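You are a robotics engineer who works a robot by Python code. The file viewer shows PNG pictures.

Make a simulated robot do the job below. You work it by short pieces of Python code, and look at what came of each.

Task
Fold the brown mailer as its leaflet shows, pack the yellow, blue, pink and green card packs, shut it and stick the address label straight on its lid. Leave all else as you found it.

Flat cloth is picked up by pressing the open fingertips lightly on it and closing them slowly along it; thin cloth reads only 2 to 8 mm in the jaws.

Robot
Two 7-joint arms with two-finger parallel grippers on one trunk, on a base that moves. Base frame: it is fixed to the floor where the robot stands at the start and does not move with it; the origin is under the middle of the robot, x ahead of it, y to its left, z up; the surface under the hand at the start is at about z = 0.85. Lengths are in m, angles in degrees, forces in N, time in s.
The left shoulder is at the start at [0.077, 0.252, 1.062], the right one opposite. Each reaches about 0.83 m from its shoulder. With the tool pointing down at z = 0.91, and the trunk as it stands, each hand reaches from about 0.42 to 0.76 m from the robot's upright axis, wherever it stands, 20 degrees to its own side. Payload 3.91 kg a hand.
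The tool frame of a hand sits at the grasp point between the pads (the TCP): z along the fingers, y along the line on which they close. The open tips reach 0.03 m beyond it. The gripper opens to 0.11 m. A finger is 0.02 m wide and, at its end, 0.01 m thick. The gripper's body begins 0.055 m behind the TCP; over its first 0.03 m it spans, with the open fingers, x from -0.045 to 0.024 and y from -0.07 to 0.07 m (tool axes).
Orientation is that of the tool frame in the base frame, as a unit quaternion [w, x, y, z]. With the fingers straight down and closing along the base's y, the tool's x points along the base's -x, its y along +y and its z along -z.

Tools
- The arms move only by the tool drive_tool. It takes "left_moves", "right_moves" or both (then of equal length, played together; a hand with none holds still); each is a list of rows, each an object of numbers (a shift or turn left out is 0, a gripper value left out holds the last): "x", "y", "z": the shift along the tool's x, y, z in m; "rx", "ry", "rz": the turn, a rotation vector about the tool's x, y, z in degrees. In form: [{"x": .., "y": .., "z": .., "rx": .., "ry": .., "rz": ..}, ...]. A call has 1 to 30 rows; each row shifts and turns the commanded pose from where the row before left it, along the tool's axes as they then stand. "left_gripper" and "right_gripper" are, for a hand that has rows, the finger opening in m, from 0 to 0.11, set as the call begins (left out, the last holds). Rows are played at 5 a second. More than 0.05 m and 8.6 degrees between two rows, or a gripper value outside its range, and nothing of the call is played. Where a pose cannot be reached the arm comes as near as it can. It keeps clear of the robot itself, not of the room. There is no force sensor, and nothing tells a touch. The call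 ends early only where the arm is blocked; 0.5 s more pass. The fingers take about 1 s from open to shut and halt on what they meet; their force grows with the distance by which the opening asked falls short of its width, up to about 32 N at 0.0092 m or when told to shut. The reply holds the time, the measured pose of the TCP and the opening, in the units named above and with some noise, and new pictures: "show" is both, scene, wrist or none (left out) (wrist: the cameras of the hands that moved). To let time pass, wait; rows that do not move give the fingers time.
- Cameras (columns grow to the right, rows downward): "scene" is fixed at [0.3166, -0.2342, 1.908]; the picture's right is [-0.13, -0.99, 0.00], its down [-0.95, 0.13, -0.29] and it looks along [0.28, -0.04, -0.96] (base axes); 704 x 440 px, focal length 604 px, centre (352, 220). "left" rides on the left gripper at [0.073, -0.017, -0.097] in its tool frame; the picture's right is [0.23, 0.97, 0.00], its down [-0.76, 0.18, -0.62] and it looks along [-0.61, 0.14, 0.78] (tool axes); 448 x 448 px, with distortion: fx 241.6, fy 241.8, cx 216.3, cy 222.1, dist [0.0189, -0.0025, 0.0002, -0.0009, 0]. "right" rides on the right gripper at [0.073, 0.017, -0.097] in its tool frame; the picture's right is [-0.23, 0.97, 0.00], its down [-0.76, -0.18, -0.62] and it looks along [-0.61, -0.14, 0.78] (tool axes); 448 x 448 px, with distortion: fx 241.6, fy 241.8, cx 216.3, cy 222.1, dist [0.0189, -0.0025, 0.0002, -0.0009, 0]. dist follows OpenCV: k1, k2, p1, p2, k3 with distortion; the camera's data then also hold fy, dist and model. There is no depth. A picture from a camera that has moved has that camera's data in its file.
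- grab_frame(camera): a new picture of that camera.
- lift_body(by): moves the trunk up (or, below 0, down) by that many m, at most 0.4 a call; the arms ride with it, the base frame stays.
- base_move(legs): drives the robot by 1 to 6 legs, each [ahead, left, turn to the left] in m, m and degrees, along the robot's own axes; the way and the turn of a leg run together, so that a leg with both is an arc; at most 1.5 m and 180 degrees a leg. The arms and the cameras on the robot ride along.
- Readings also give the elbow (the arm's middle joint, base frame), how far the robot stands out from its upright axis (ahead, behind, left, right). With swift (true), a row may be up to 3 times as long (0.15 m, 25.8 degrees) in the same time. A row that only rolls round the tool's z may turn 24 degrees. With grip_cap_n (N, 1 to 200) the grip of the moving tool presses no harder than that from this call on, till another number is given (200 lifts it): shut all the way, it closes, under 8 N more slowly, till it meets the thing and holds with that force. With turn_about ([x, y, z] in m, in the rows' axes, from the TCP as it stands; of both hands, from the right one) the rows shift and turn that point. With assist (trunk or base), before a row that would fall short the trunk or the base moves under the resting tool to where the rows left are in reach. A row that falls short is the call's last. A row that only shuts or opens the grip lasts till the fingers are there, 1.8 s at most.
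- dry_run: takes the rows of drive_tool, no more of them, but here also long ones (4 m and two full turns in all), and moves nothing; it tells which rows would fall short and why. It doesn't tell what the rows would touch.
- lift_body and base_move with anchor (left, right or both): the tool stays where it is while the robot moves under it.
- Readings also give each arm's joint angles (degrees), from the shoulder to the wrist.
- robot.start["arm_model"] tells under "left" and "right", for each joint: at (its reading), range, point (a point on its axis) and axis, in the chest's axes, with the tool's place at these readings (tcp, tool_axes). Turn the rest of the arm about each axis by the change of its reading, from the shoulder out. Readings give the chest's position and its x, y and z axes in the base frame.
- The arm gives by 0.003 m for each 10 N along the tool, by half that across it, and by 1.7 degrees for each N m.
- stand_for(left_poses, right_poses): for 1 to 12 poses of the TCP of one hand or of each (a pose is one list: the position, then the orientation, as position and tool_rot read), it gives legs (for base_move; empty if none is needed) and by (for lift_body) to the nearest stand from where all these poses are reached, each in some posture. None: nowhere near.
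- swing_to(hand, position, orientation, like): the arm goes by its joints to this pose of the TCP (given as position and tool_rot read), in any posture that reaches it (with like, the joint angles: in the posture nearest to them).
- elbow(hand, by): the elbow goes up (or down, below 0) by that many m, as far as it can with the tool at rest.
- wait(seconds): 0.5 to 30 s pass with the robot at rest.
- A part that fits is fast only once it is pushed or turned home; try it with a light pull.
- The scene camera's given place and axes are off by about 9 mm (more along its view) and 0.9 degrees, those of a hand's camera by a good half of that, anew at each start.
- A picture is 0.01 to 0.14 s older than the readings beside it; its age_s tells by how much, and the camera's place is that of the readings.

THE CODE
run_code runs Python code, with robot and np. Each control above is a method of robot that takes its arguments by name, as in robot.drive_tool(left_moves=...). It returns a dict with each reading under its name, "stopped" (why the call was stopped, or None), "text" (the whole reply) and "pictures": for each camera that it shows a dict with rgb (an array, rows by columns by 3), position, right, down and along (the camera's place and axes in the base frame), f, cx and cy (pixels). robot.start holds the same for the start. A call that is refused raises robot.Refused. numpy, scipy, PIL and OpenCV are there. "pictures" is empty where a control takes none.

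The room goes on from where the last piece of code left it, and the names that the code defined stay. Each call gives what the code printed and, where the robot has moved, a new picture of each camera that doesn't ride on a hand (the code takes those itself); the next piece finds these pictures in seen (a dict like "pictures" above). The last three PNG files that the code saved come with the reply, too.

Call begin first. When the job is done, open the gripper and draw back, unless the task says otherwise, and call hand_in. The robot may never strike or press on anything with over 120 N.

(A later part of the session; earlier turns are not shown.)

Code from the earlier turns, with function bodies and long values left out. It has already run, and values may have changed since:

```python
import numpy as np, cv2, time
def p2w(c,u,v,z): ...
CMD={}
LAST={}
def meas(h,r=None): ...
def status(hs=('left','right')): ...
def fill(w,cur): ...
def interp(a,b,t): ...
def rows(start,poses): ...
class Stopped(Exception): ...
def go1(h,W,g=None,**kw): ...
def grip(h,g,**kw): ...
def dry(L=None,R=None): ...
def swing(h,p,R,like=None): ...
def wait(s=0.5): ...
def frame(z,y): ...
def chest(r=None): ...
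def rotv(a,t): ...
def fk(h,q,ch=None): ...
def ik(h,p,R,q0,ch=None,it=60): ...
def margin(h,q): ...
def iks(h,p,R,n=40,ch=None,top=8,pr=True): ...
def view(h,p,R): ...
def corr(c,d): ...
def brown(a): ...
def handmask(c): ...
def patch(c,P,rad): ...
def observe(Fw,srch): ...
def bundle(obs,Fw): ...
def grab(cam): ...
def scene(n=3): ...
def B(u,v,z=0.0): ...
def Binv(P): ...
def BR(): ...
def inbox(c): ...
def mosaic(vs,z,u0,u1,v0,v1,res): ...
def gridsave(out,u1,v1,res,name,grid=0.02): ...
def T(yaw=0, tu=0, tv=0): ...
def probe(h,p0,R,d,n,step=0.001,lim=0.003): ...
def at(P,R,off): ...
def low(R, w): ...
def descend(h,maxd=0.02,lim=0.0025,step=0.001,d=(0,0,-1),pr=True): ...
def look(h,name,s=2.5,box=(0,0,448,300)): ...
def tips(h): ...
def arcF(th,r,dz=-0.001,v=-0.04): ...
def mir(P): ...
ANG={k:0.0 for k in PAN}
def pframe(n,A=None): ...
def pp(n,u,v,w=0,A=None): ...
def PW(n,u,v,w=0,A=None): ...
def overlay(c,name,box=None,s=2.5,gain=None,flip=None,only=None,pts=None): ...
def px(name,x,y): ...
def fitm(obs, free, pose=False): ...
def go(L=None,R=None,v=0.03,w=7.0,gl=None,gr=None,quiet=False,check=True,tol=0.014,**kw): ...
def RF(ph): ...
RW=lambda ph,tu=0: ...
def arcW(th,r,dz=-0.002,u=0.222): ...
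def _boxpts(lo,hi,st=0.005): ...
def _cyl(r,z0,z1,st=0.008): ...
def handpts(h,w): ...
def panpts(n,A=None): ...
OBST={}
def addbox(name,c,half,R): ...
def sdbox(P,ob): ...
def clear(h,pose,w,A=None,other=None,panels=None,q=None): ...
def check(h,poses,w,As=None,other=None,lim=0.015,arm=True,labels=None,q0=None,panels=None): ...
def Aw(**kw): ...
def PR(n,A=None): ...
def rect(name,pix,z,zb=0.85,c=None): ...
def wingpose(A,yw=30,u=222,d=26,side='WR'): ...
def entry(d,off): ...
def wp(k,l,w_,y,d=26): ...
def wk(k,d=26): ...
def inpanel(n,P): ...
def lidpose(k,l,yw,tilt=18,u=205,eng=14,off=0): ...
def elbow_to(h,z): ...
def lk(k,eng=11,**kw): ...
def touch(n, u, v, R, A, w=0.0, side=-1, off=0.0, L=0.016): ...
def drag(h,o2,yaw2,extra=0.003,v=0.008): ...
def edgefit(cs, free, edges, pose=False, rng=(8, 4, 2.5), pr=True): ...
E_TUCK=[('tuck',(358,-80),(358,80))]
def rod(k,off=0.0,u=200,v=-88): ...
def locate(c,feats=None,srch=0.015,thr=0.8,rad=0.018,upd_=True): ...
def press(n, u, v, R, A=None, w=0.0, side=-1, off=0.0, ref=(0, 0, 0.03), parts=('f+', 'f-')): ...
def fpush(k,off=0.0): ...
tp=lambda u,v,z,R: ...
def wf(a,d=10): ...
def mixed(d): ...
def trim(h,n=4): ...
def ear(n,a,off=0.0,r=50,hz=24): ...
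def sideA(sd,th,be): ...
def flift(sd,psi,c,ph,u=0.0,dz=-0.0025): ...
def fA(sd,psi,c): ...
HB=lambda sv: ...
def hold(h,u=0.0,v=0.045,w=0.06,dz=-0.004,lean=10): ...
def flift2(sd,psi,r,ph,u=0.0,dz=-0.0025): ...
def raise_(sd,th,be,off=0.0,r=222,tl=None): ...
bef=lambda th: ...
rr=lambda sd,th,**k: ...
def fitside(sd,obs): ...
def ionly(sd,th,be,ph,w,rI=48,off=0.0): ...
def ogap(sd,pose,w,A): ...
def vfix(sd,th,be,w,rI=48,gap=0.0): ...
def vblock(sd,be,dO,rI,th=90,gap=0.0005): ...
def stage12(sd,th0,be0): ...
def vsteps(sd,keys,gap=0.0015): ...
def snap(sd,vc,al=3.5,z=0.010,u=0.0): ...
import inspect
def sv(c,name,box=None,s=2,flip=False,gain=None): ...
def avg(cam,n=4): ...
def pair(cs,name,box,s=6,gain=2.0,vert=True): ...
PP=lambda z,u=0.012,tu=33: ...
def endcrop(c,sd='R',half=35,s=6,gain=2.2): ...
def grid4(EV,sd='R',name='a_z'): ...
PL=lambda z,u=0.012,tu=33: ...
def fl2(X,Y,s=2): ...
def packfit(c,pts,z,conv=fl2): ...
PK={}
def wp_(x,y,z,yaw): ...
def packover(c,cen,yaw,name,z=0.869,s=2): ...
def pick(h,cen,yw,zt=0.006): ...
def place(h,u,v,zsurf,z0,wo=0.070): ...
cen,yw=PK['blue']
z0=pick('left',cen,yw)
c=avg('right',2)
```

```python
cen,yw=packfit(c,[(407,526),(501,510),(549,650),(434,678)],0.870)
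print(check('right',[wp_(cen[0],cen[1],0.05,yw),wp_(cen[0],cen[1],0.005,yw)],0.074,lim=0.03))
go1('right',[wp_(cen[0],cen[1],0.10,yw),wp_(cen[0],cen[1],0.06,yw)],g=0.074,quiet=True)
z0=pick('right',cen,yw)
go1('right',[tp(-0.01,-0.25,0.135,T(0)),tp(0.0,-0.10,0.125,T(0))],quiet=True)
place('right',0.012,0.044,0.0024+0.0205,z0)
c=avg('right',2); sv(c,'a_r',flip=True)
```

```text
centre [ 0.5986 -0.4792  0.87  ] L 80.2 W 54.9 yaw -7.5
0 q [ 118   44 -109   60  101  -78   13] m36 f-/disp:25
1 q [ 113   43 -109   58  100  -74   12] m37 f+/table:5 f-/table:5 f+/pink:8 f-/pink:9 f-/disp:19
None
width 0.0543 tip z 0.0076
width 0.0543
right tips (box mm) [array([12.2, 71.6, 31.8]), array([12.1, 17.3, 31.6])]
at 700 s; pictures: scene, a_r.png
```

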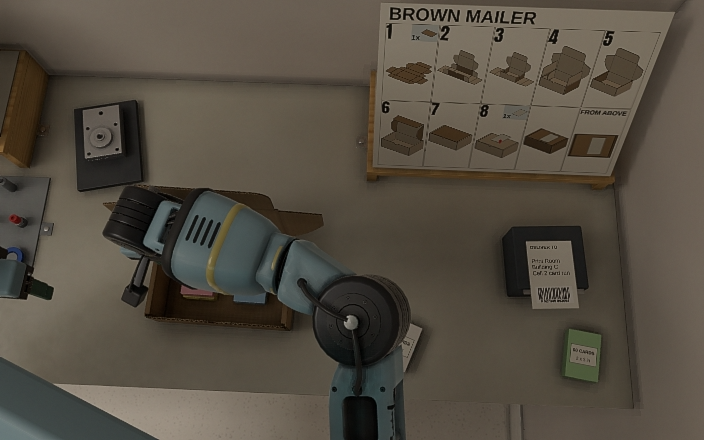

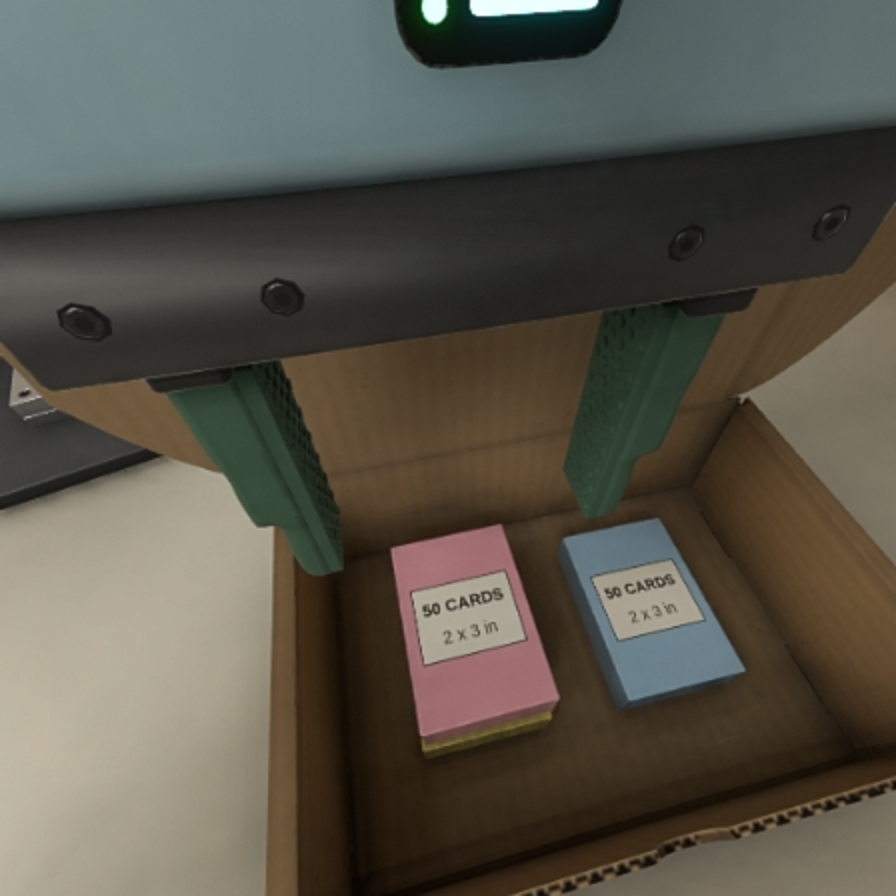

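```python
s4=scene()
cen,yw=packfit(s4,[(568,329),(602,332),(597,381),(563,377)],0.871,conv=lambda x,y:(x,y))
for p_ in [(634,340),(625,250),(617,185),(638,400)]: print(np.round(np.ravel(p2w(s4,*p_,0.85)),3))
sv(s4,'a_s',box=(480,200,704,440),s=4)
path=[tp(0.0,-0.10,0.135,T(0)),tp(-0.04,-0.30,0.135,T(0)),wp_(0.36,-0.5,0.135,yw),wp_(cen[0],cen[1],0.135,yw),wp_(cen[0],cen[1],0.05,yw),wp_(cen[0],cen[1],0.005,yw)]
check('right',path,0.074,lim=0.08)
print(robot.dry_run(right_moves=rows(CMD['right'],path))['text'][:900])
```

```text
centre [ 0.3395 -0.636   0.871 ] L 82.4 W 57.3 yaw -17.3
[ 0.353 -0.739  0.85 ]
[ 0.512 -0.764  0.85 ]
[ 0.637 -0.782  0.85 ]
[ 0.254 -0.719  0.85 ]
0 q [ 132   27 -106  101  105  -80   73] m35 wrist/tuck:34 body/tuck:35 body/lid:35 body/WR:36
1 q [ 138   61 -111  118  100  -85   57] m25 
2 q [ 144   89 -113  115   93  -96   34] m18 arm/rightwall:42
3 q [ 145   92 -113   92   89  -98    8] m16 arm/rightwall:22 body/rightwall:24 wrist/rightwall:30 f-/rightwall:31
4 q [ 138   92 -120   92   89  -83    8] m26 arm/rightwall:22 body/rightwall:24 wrist/rightwall:30 f-/rightwall:31 f+/table:50 f-/table:50
5 q [ 134   90 -125   90   90  -75    8] m22 f+/table:5 f-/table:5 arm/rightwall:22 body/rightwall:24 wrist/rightwall:30 f-/rightwall:31 body/disp:61
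every row is in reach
at 700 s; pictures: scene, a_s.png
```

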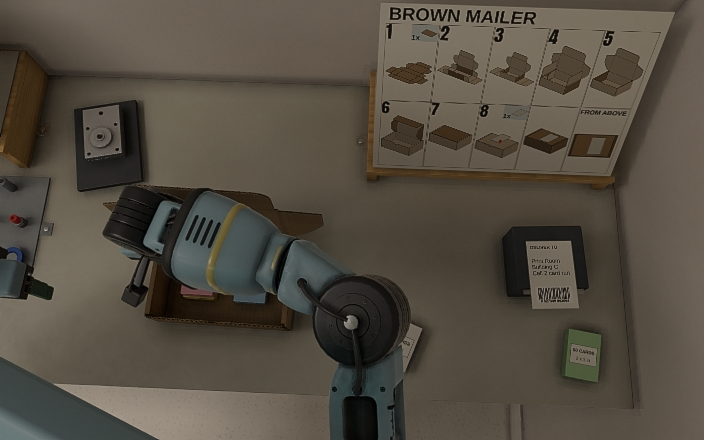

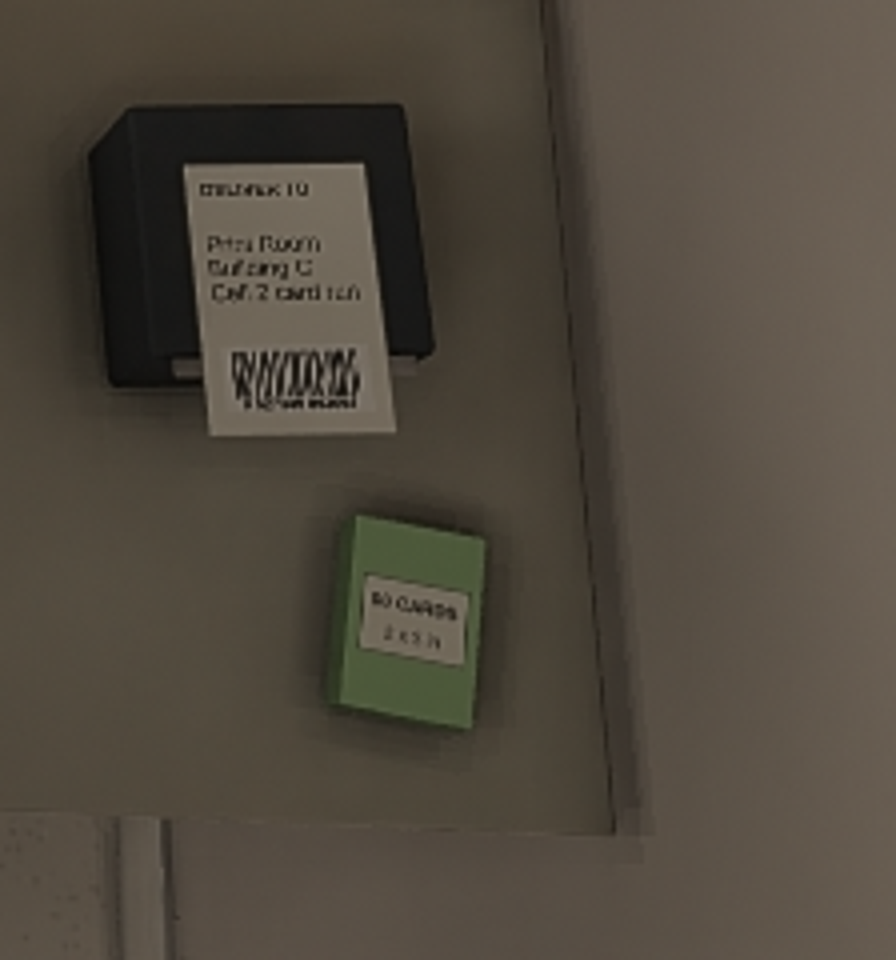

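```python
print([k for k in LAST if k not in ('pictures','text')])
def ext(): 
    k=[k for k in LAST if 'out' in k or 'stand' in k or 'extent' in k]; print({a:LAST[a] for a in k}, np.round(LAST['right_elbow'],3) if 'right_elbow' in LAST else '')
go1('right',[tp(0.0,-0.10,0.135,T(0)),tp(-0.02,-0.30,0.135,T(0)),wp_(0.42,-0.47,0.135,yw)],g=0.074,quiet=True); ext(); status(['right'])
go1('right',[wp_(0.37,-0.56,0.135,yw)],quiet=True); ext(); status(['right'])
c=avg('right',2); packover(c,cen,yw,'a_r',z=0.871)
```

```text
['stopped', 'time', 'left_position', 'left_tool_rot', 'left_width', 'left_joint angles', 'left_elbow', 'right_position', 'right_tool_rot', 'right_width', 'right_joint angles', 'right_elbow', 'trunk travel left (down, up)', 'robot x, y, heading', 'stands out', 'chest position', 'chest axes', 'arm_model', "right joints allow a turn about the tool's z of", "left joints allow a turn about the tool's z of", 'left hand out of reach, approached as far as the arm can', 'right hand out of reach, approached as far as the arm can']
{'stands out': [0.488, 0.28, 0.595, 0.638], "right joints allow a turn about the tool's z of": [130.0, -210.0], "left joints allow a turn about the tool's z of": [220.0, -110.0], 'left hand out of reach, approached as far as the arm can': "row 17 (row 17: the arm would meet the robot's body; short by 0.013 m and 1.0 degrees)", 'right hand out of reach, approached as far as the arm can': 'row 14 (row 14: joint 4 at its end (1 is at the shoulder); short by 0.004 m and 0.0 degrees)'} [ 0.124 -0.557  1.2  ]
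R p [ 0.419  -0.4706  1.0156] err mm [-1.  -0.6  0.6] rot [-0.1  0.2 -0.1] w 0.0743 q [136, 77, -110, 108, 96, -91, 39] el [ 0.12 -0.56  1.2 ]
{'stands out': [0.488, 0.28, 0.594, 0.642], "right joints allow a turn about the tool's z of": [140.0, -190.0], "left joints allow a turn about the tool's z of": [220.0, -110.0], 'left hand out of reach, approached as far as the arm can': "row 17 (row 17: the arm would meet the robot's body; short by 0.013 m and 1.0 degrees)", 'right hand out of reach, approached as far as the arm can': 'row 14 (row 14: joint 4 at its end (1 is at the shoulder); short by 0.004 m and 0.0 degrees)'} [ 0.06  -0.56   1.177]
R p [ 0.3697 -0.561   1.0148] err mm [-0.3 -1.  -0.2] rot [0.  0.1 0. ] w 0.0743 q [135, 88, -106, 102, 92, -95, 23] el [ 0.06 -0.56  1.18]
at 706 s; pictures: scene, a_r.png
```

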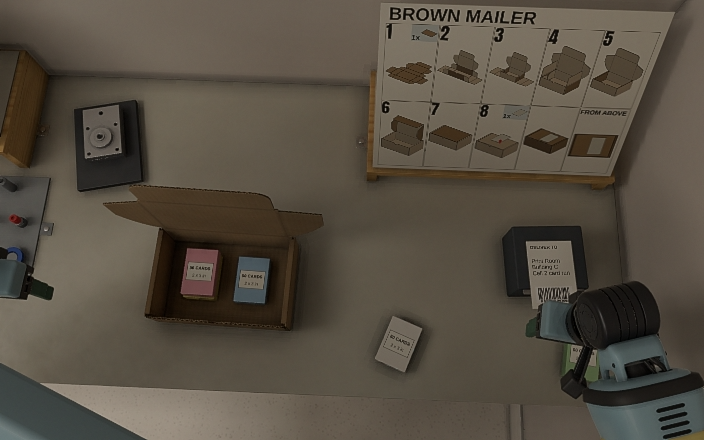

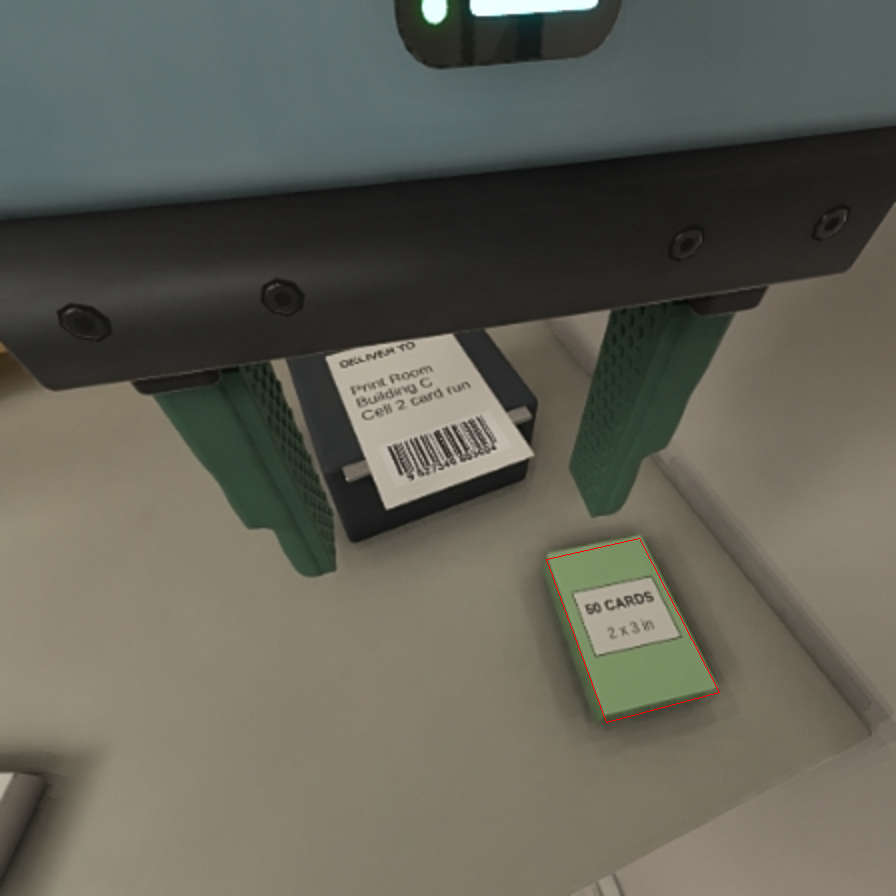

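```python
lab3=c
cen,yw=packfit(c,[(547,553),(642,534),(719,688),(603,715)],0.8715)
def ext(): print(LAST['stands out'],np.round(LAST['right_elbow'],3))
go1('right',[wp_(cen[0],cen[1]+0.02,0.12,yw)],quiet=True); ext()
assert LAST['stands out'][3]<0.675
go1('right',[wp_(cen[0],cen[1],0.08,yw)],v=0.015,quiet=True); ext()
assert LAST['stands out'][3]<0.695
lab4=avg('right',2)
z0=pick('right',cen,yw); ext()
go1('right',[wp_(0.38,-0.55,0.135,yw),tp(-0.02,-0.30,0.135,T(0)),tp(0.0,-0.10,0.125,T(0))],quiet=True)
place('right',0.012,-0.044,0.0024+0.0215,z0)
c=avg('right',2); sv(c,'a_r',flip=True); sv(lab4,'a_l',flip=True)
```

```text
centre [ 0.3414 -0.6377  0.8715] L 80.3 W 55.8 yaw -18.7
[0.488, 0.28, 0.595, 0.66] [ 0.04  -0.559  1.159]
[0.488, 0.28, 0.595, 0.676] [ 0.044 -0.559  1.161]
width 0.0541 tip z 0.0056
width 0.0541
[0.488, 0.28, 0.595, 0.674] [ 0.043 -0.558  1.166]
right tips (box mm) [array([ 12.3, -15.5,  29.6]), array([ 12.4, -69.6,  29.6])]
at 724 s; pictures: scene, a_r.png, a_l.png
```

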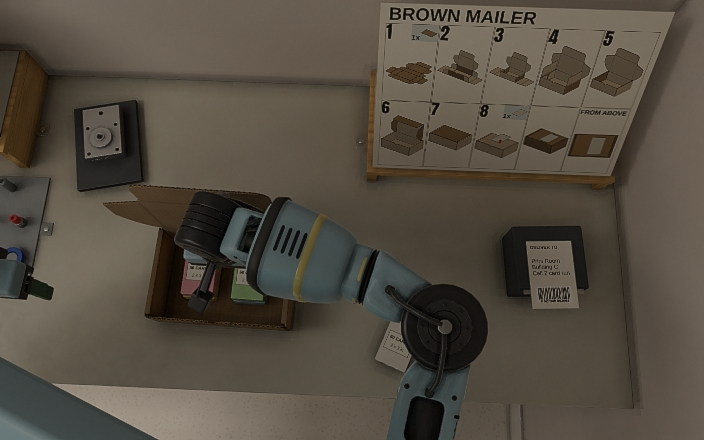

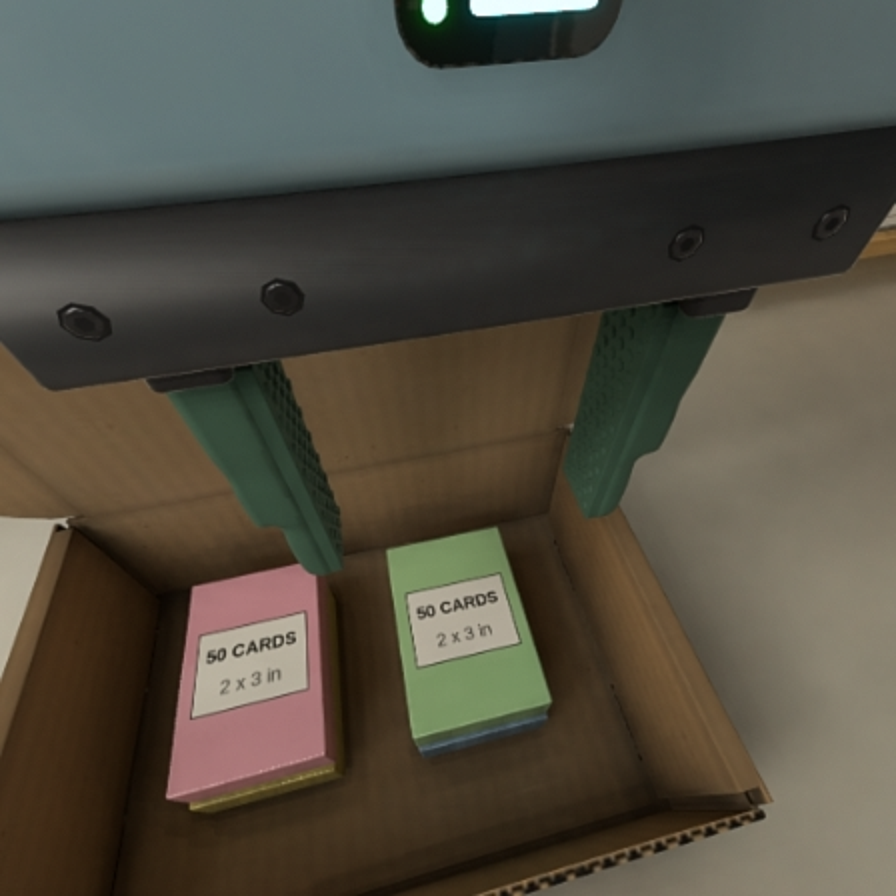

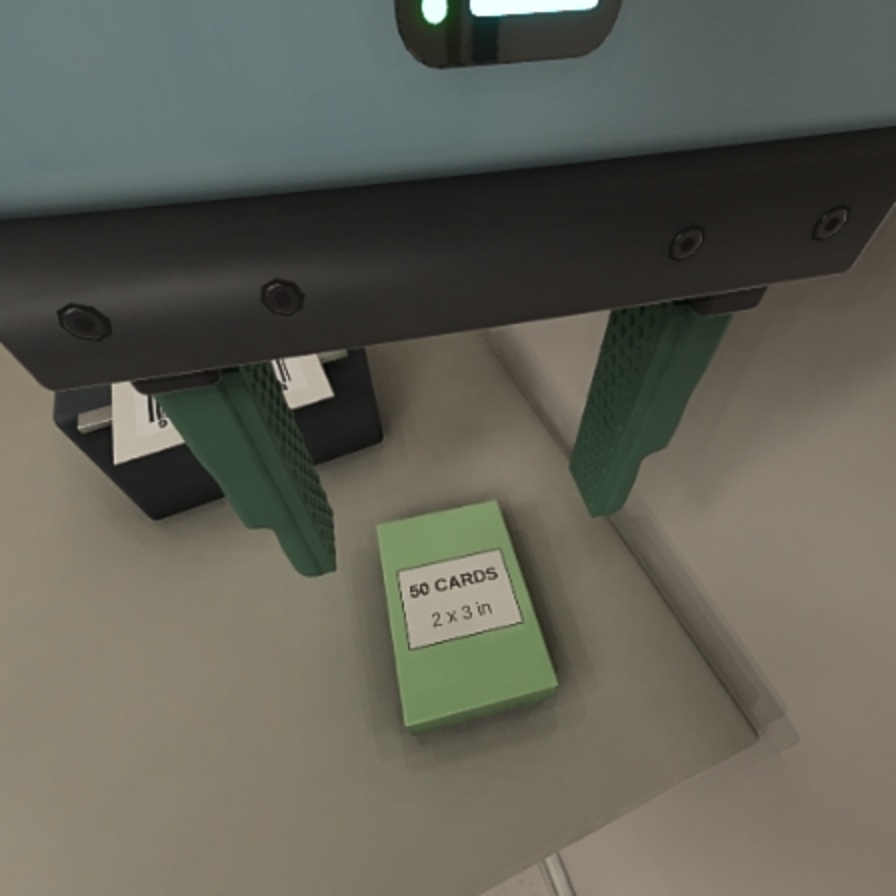

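```python
go1('right',[tp(-0.02,-0.10,0.14,T(0)),tp(-0.05,-0.27,0.17,T(0))],quiet=True)
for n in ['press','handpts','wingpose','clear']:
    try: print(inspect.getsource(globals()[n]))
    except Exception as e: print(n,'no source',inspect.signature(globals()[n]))
print(E_TUCK)
s5=scene()
E_WING={'L':[('WL',(285,104.5),(262,168)),('WL',(262,168),(210,168)),('WL',(210,168),(185,152))],'R':[('WR',(285,-104.5),(262,-168)),('WR',(262,-168),(210,-168)),('WR',(210,-168),(185,-152))]}
overlay(s5,'a_s.png',box=(60,130,380,380),s=3.2)
r1=avg('right',2); overlay(r1,'a_r.png',flip=True,s=2.2)
l1=avg('left',2); overlay(l1,'a_l.png',flip=True,s=2.2)
```

```text
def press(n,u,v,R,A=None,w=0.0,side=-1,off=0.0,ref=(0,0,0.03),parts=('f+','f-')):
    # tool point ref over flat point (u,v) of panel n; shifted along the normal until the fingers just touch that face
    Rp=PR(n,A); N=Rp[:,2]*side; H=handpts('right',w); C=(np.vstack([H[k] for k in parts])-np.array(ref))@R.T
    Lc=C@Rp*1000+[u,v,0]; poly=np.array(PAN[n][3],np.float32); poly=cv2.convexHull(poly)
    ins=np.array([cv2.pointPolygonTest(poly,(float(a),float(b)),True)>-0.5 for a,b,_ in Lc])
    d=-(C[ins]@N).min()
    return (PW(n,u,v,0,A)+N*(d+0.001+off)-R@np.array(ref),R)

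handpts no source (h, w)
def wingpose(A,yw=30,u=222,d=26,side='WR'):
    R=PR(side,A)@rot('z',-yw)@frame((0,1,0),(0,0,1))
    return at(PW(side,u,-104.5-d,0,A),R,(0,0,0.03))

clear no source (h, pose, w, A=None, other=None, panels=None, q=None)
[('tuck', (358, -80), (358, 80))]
at 726 s; pictures: scene, a_s.png, a_r.png, a_l.png
```

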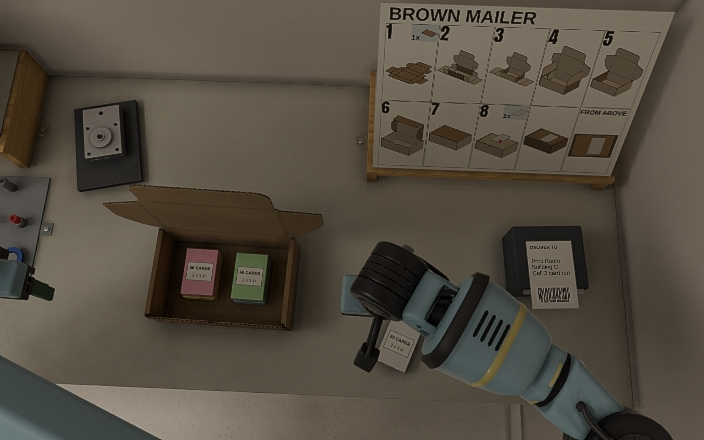

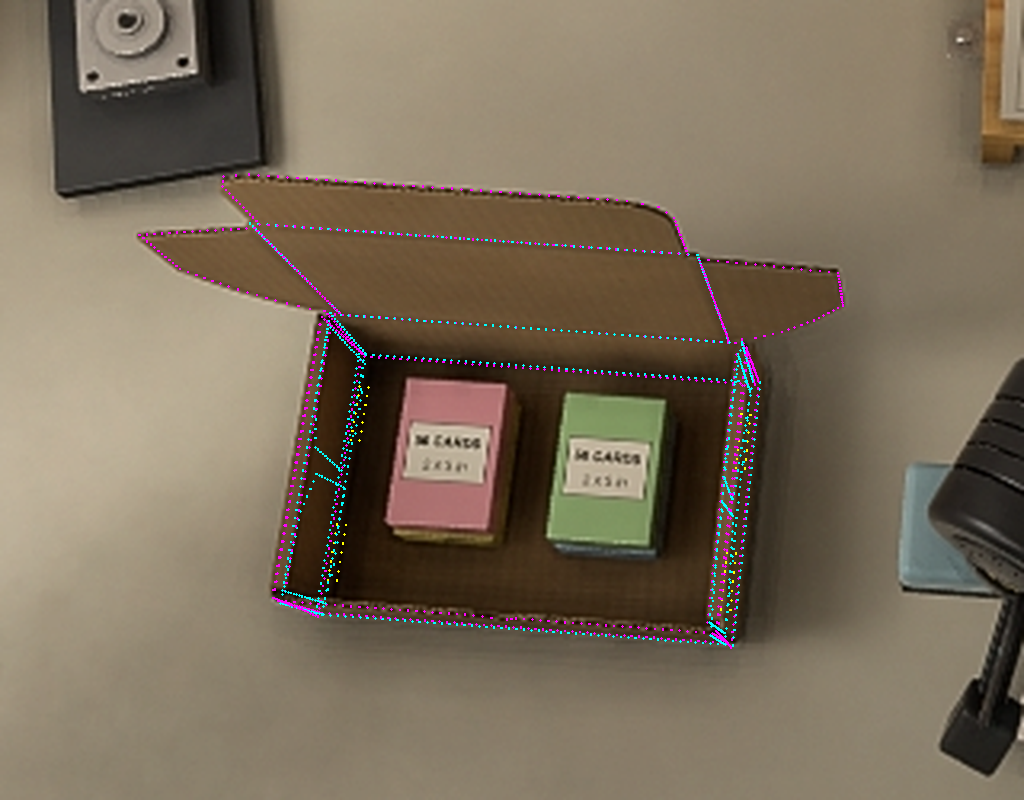

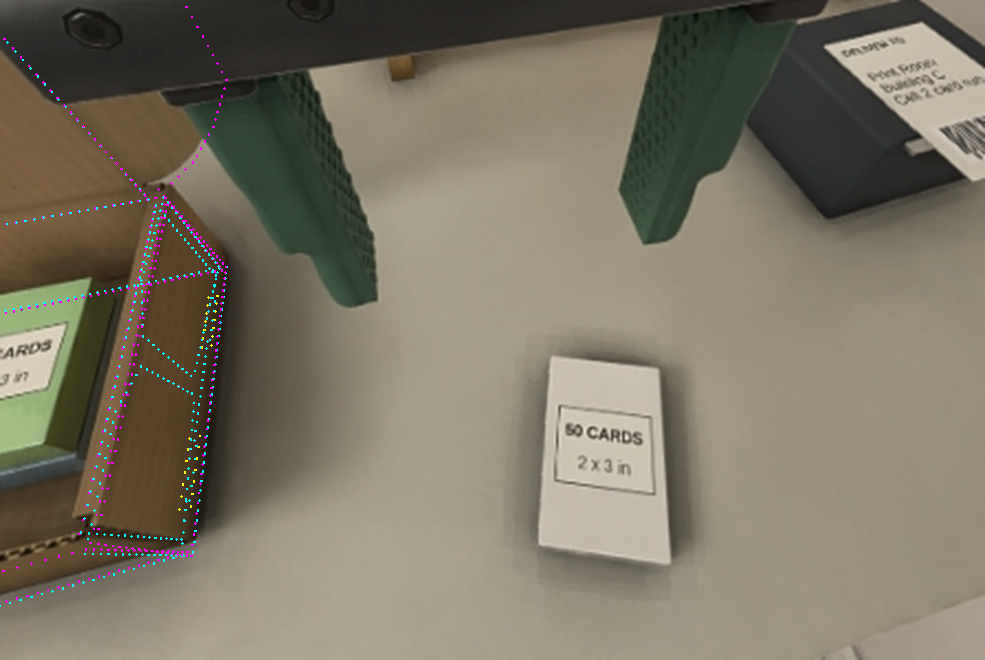

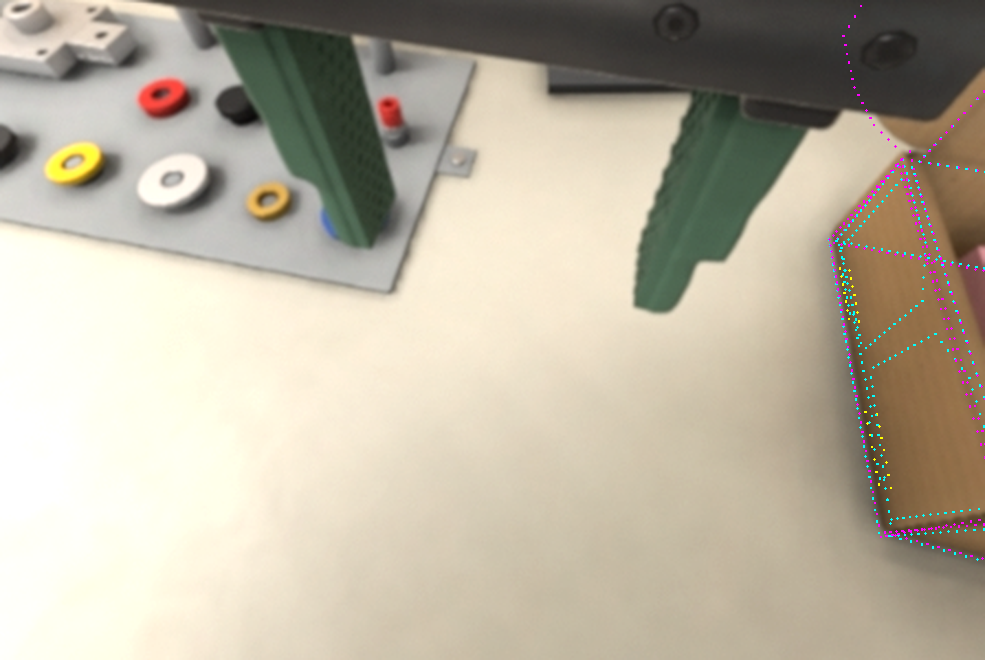

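```python
addbox_sig=inspect.signature(addbox); print(addbox_sig)
for k in ('pink','blue'): OBST.pop(k,None)
OBST['packs']=(B(0.012,0,0.023),np.array([0.042,0.073,0.023]),BR())
def lidhold(h,dz=0.0,v=0.03,lean=0):
    sv_=1 if h=='left' else -1
    P=Binv(PW('lid',291-13,sv_*v*1000,0)); R=T(-90*sv_,0,-lean*sv_)
    return tp(P[0],P[1],P[2]+dz,R)
def wingpush(sd,g,off=0.0,uu=240,d=47):
    sv_=1 if sd=='L' else -1; A=Aw(**{'W'+sd:g})
    tu=np.interp(g,[0,45,90,145],[-6,2,15,27]); tv=np.interp(g,[0,45,90,145],[32,30,22,12])
    return press('W'+sd,uu,sv_*(104.5+d),T(0,tu,-sv_*tv),A,w=0.0,off=off),A
print(np.round(Binv(PW('lid',291,0,0)),4),np.round(Binv(PW('tuck',358,0,0)),4))
for sd,h,o in (('R','right','left'),('L','left','right')):
    H=lidhold(o); print(o,'hold'); check(o,[lidhold(o,0.1),H],0.02,lim=0.02)
    W_=[wingpush(sd,g) for g in (-5,20,45,70,90,115,140,148)]
    check(h,[w[0] for w in W_],0.0,As=[w[1] for w in W_],other=(H,0.003),lim=0.025)
```

```text
(name, c, half, R)
[0.0809 0.     0.2181] [0.0821 0.     0.2851]
left hold
0 q [ 129    3  -73   55   92 -113  -38] m2 
1 q [ 119    8  -76   66   89 -105  -33] m10 body/tuck:4 f+/tuck:8 f+/lid:9 f-/lid:9 f-/tuck:9
0 q [116  39 -86  77 119 -79  38] m35 f-/WR:0 f+/WR:1
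1 q [117  43 -87  87 116 -74  43] m40 f+/WR:0 f-/WR:3
2 q [118  47 -88  97 111 -69  51] m45 f+/WR:1 f-/WR:6
3 q [122  47 -92 107 100 -66  64] m36 f+/WR:1 f-/WR:8
4 q [125  45 -94 113  91 -65  75] m31 f+/WR:1 f-/WR:9
5 q [127  40 -96 115  82 -67  84] m28 f+/WR:0 f-/WR:8
6 q [129  34 -99 115  76 -70  91] m28 f+/WR:0 f-/WR:6
7 q [129  32 -99 114  74 -71  92] m29 f+/WR:0 f-/WR:5
right hold
0 q [ 134    5  -84   56  103 -107  -33] m7 
1 q [125   9 -88  68  99 -98 -28] m17 body/tuck:4 f-/tuck:8 f-/lid:9 f+/lid:9 f+/tuck:9
0 q [107  33 -69  70 108 -91  34] m24 f+/WL:0 f-/WL:1
1 q [106  38 -69  81 106 -87  40] m28 f-/WL:1 f+/WL:3
2 q [105  42 -69  91 103 -82  47] m33 f-/WL:1 f+/WL:6
3 q [107  44 -71 103  94 -78  57] m37 f-/WL:0 f+/WL:8
4 q [109  43 -74 109  86 -77  66] m34 f-/WL:0 f+/WL:9
5 q [111  39 -77 113  78 -79  74] m31 f-/WL:0 f+/WL:8
6 q [113  35 -80 114  70 -81  80] m30 f-/WL:0 f+/WL:6
7 q [113  33 -80 113  69 -82  80] m31 f-/WL:1 f+/WL:5
at 726 s; pictures: none, as the robot has not moved
```

```python
def lidhold(h,back=0.0,v=0.072,lean=27):
    sv_=1 if h=='left' else -1
    P=Binv(PW('lid',291-13,sv_*v*1000,0)); R=T(-90*sv_,0,-lean*sv_)
    p,R=tp(P[0],P[1],P[2],R); return (p-R[:,2]*back,R)
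for o in ('left','right'):
    check(o,[lidhold(o,0.11),lidhold(o,0.05),lidhold(o)],0.04,lim=0.02)
H0=lidhold('left',0.11)
go1('left',[tp(-0.04,0.26,0.25,T(-30,0,-10)),tp(0.0,0.20,0.31,T(-70,0,-22)),H0],g=0.045,quiet=True,w=8); status(['left'])
l1=avg('left',2); overlay(l1,'a_l.png',flip=True,s=2.2)
```

```text
0 q [ 119   28  -63   73  105 -100  -41] m15 
1 q [113  28 -65  77 102 -94 -39] m20 f+/tuck:18 f-/tuck:20
2 q [109  26 -67  80  99 -89 -38] m25 body/tuck:7 f+/tuck:18 f+/lid:19 f-/lid:19 f-/tuck:19
0 q [126  34 -77  78 114 -91 -37] m24 
1 q [122  33 -79  82 110 -84 -35] m30 f-/tuck:18 f+/tuck:20
2 q [118  31 -81  84 107 -79 -34] m35 body/tuck:7 f-/tuck:18 f-/lid:19 f+/lid:19 f+/tuck:19
L p [0.6435 0.0708 1.1773] err mm [-1.8 -0.6 -2.6] rot [ 0.1  0.2 -0.1] w 0.0455 q [116, 27, -60, 73, 103, -101, -41] el [0.48 0.35 1.19]
at 730 s; pictures: scene, a_l.png
```

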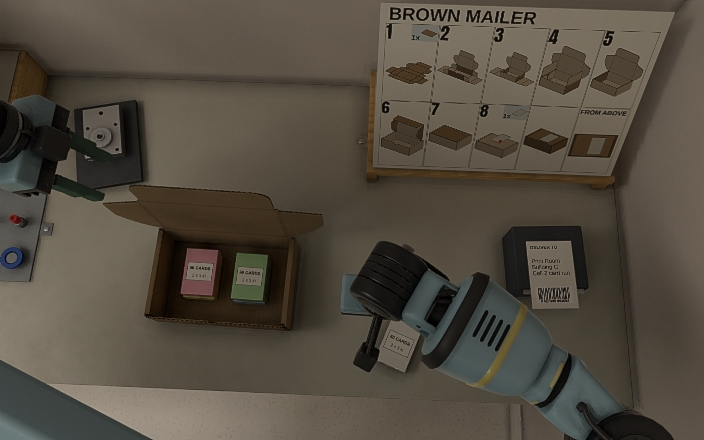

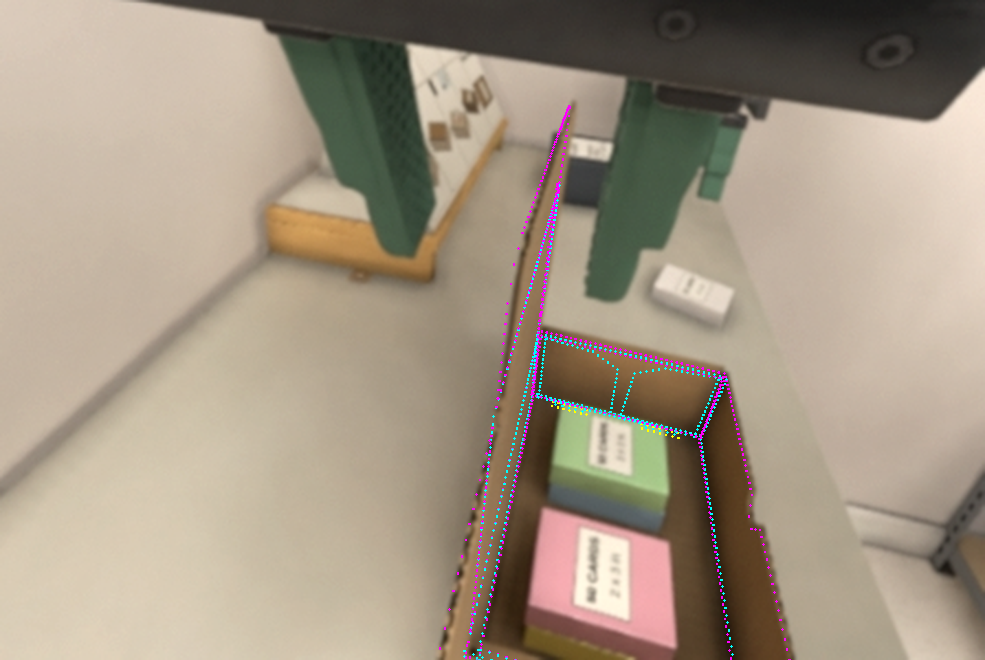

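```python
go1('left',[lidhold('left',0.03),lidhold('left',0.003)],v=0.015,quiet=True)
grip('left',0.0,grip_cap_n=200); tips('left')
P0,A0=wingpush('R',-5,off=0.018)
up=np.array([0,0,1.]); ev=BR()[:,1]; eu=BR()[:,0]
pa=[(P0[0]-ev*0.09-eu*0.10+up*0.03,P0[1]),(P0[0]-ev*0.07+up*0.01,P0[1]),P0]
check('right',pa,0.0,As=[A0]*3,other=(CMD['left'],0.003),lim=0.04)
go1('right',pa,g=0.0,quiet=True); status()
r1=avg('right',2); overlay(r1,'a_r.png',flip=True,s=2.2)
```

```text
L p [0.6357 0.0253 1.0828] err mm [ 0.   1.5 -1.7] rot [ 0.1  0.2 -0.1] w 0.0025 q [108, 26, -64, 79, 98, -91, -38] el [0.48 0.34 1.15]
left tips (box mm) [array([ 81.6,  74.9, 206.1]), array([ 79.1,  74.9, 206.1])]
0 q [120  59 -87  97 122 -81  39] m33 
1 q [118  42 -88  69 122 -85  28] m30 
2 q [117  36 -88  71 121 -80  34] m35 f-/WR:18 f+/WR:19
L p [0.6359 0.0253 1.0829] err mm [ 0.2  1.5 -1.6] rot [0.1 0.1 0. ] w 0.0025 q [109, 26, -65, 80, 98, -90, -38] el [0.48 0.34 1.15]
R p [ 0.6223 -0.2297  1.0425] err mm [1.4 0.2 0.6] rot [-0.  -0.2  0. ] w 0.0002 q [116, 36, -87, 71, 119, -80, 35] el [ 0.34 -0.44  1.17]
at 736 s; pictures: scene, a_r.png
```

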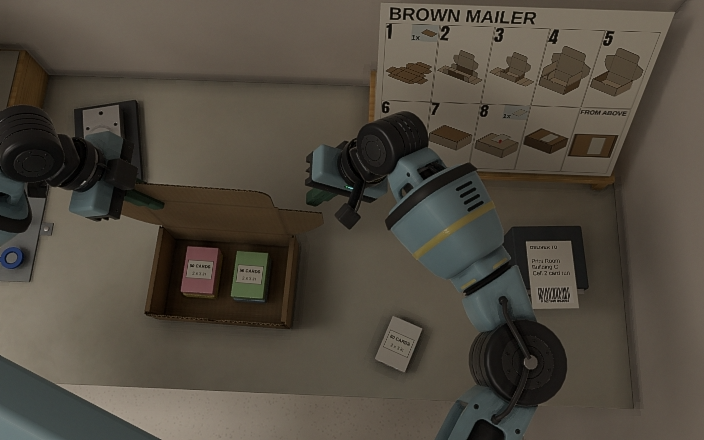

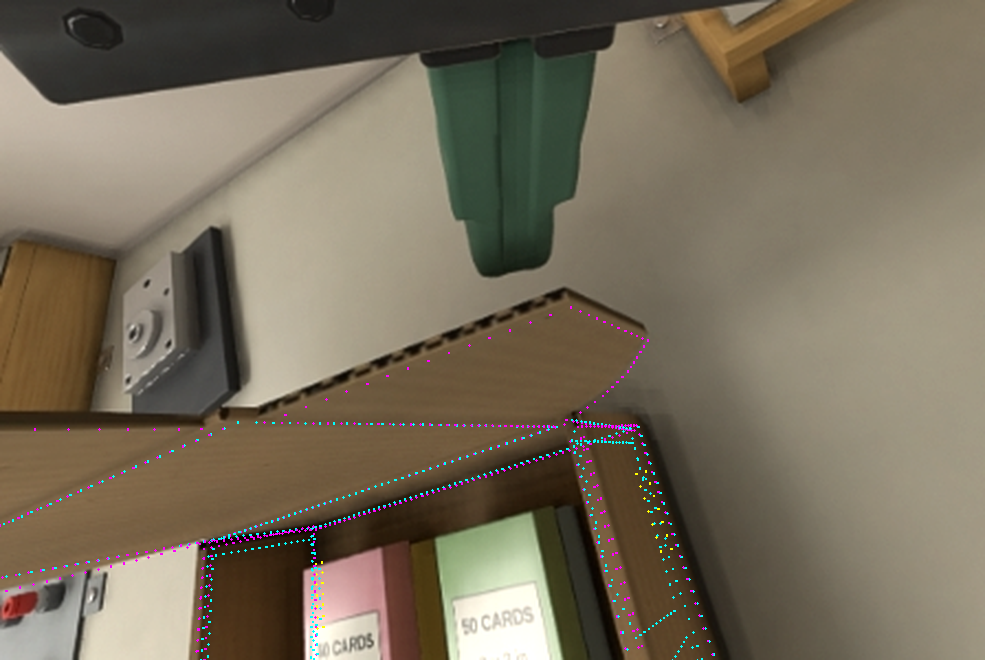

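```python
gs=[-5,8,20,32,45,57,70,82,94,106,118,128,135]
go1('right',[wingpush('R',g)[0] for g in gs],v=0.015,w=6,quiet=True); status()
ANG['WR']=135
r1=grab('right'); overlay(r1,'a_r.png',flip=True,s=2.2)
go1('right',[wingpush('R',g)[0] for g in (120,105,90,75,62)],v=0.015,w=6,quiet=True)
wait(1)
ANG['WR']=84
r2=avg('right',2); overlay(r2,'a_z.png',flip=True,s=2.2); s6=scene(); overlay(s6,'a_s.png',box=(160,130,380,380),s=4)
```

```text
L p [0.6357 0.0258 1.0837] err mm [ 0.   2.  -0.8] rot [ 0.1  0.3 -0.4] w 0.0025 q [108, 26, -65, 79, 98, -90, -40] el [0.48 0.34 1.15]
R p [ 0.5459 -0.135   1.0447] err mm [-0.5  0.7  0.4] rot [-0.3  0.3 -0.3] w 0.0002 q [127, 35, -98, 115, 76, -70, 90] el [ 0.33 -0.44  1.23]
at 742 s; pictures: scene, a_r.png, a_z.png, a_s.png
```

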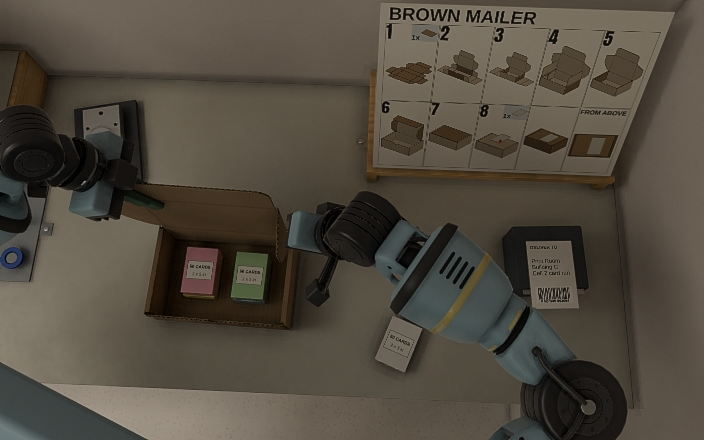

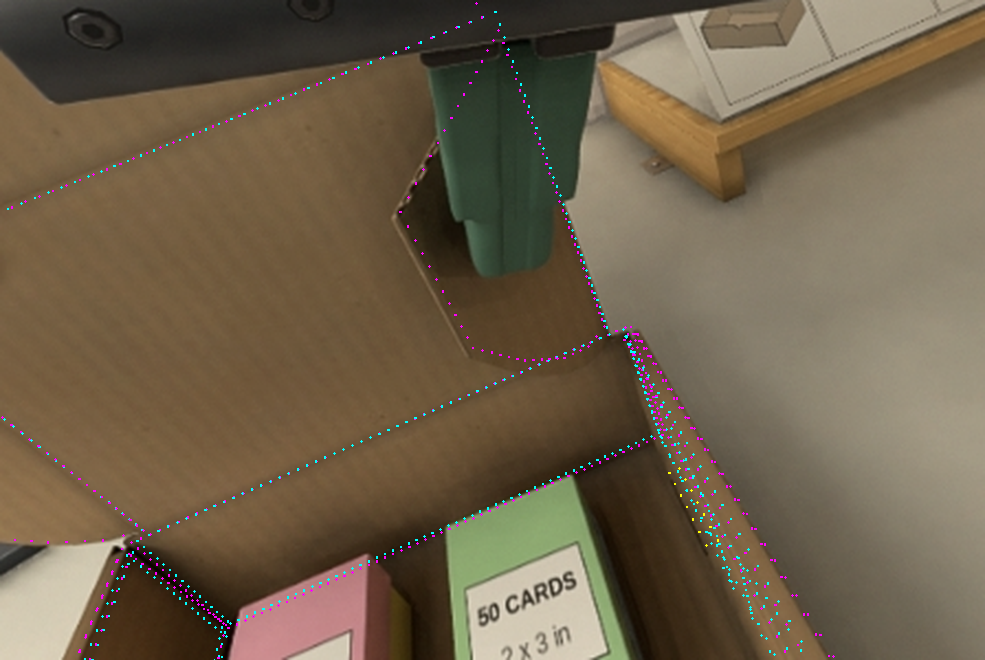

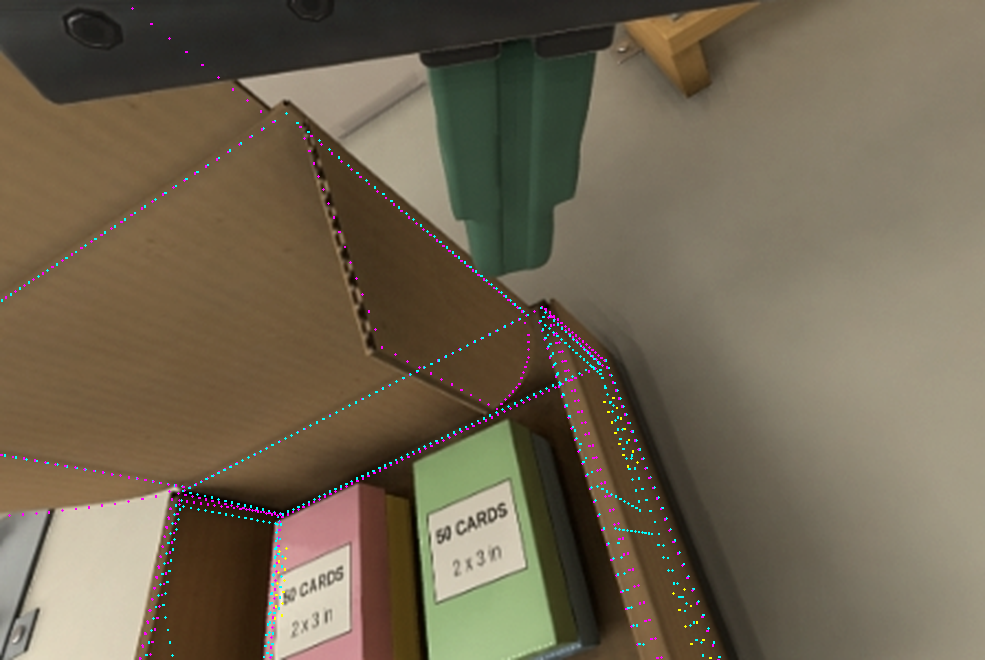

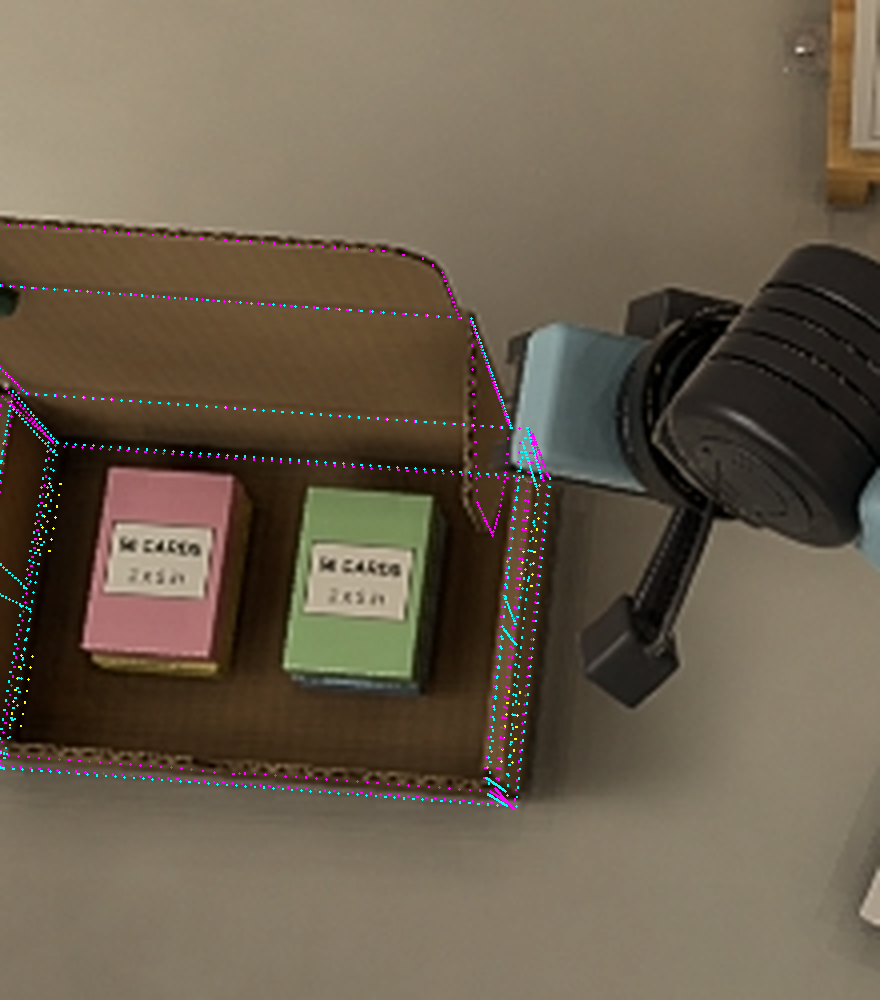

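```python
go1('right',[wingpush('R',g)[0] for g in (75,90,105,120,132,139.5)],v=0.015,w=6,quiet=True)
go1('right',[wingpush('R',g)[0] for g in (120,105,90,75,62)],v=0.015,w=6,quiet=True)
wait(0.5); ANG['WR']=89
r2=avg('right',2); overlay(r2,'a_z.png',flip=True,s=2.2)
p,R=CMD['right']
go1('right',[(p-ev*0.05+up*0.03,R),tp(0.0,-0.23,0.28,T(40,0,20))],quiet=True,w=8)
grip('left',0.045)
go1('left',[lidhold('left',0.11)],quiet=True)
s6=scene(); overlay(s6,'a_s.png',box=(60,130,380,380),s=3.2)
l1=avg('left',2); overlay(l1,'a_l.png',flip=True,s=2.2)
```

```text
L p [0.6358 0.0238 1.0833] err mm [ 0.1  0.  -1.2] rot [-0.   0.   0.1] w 0.0449 q [108, 26, -65, 80, 98, -90, -39] el [0.48 0.34 1.15]
at 750 s; pictures: scene, a_z.png, a_s.png, a_l.png
```

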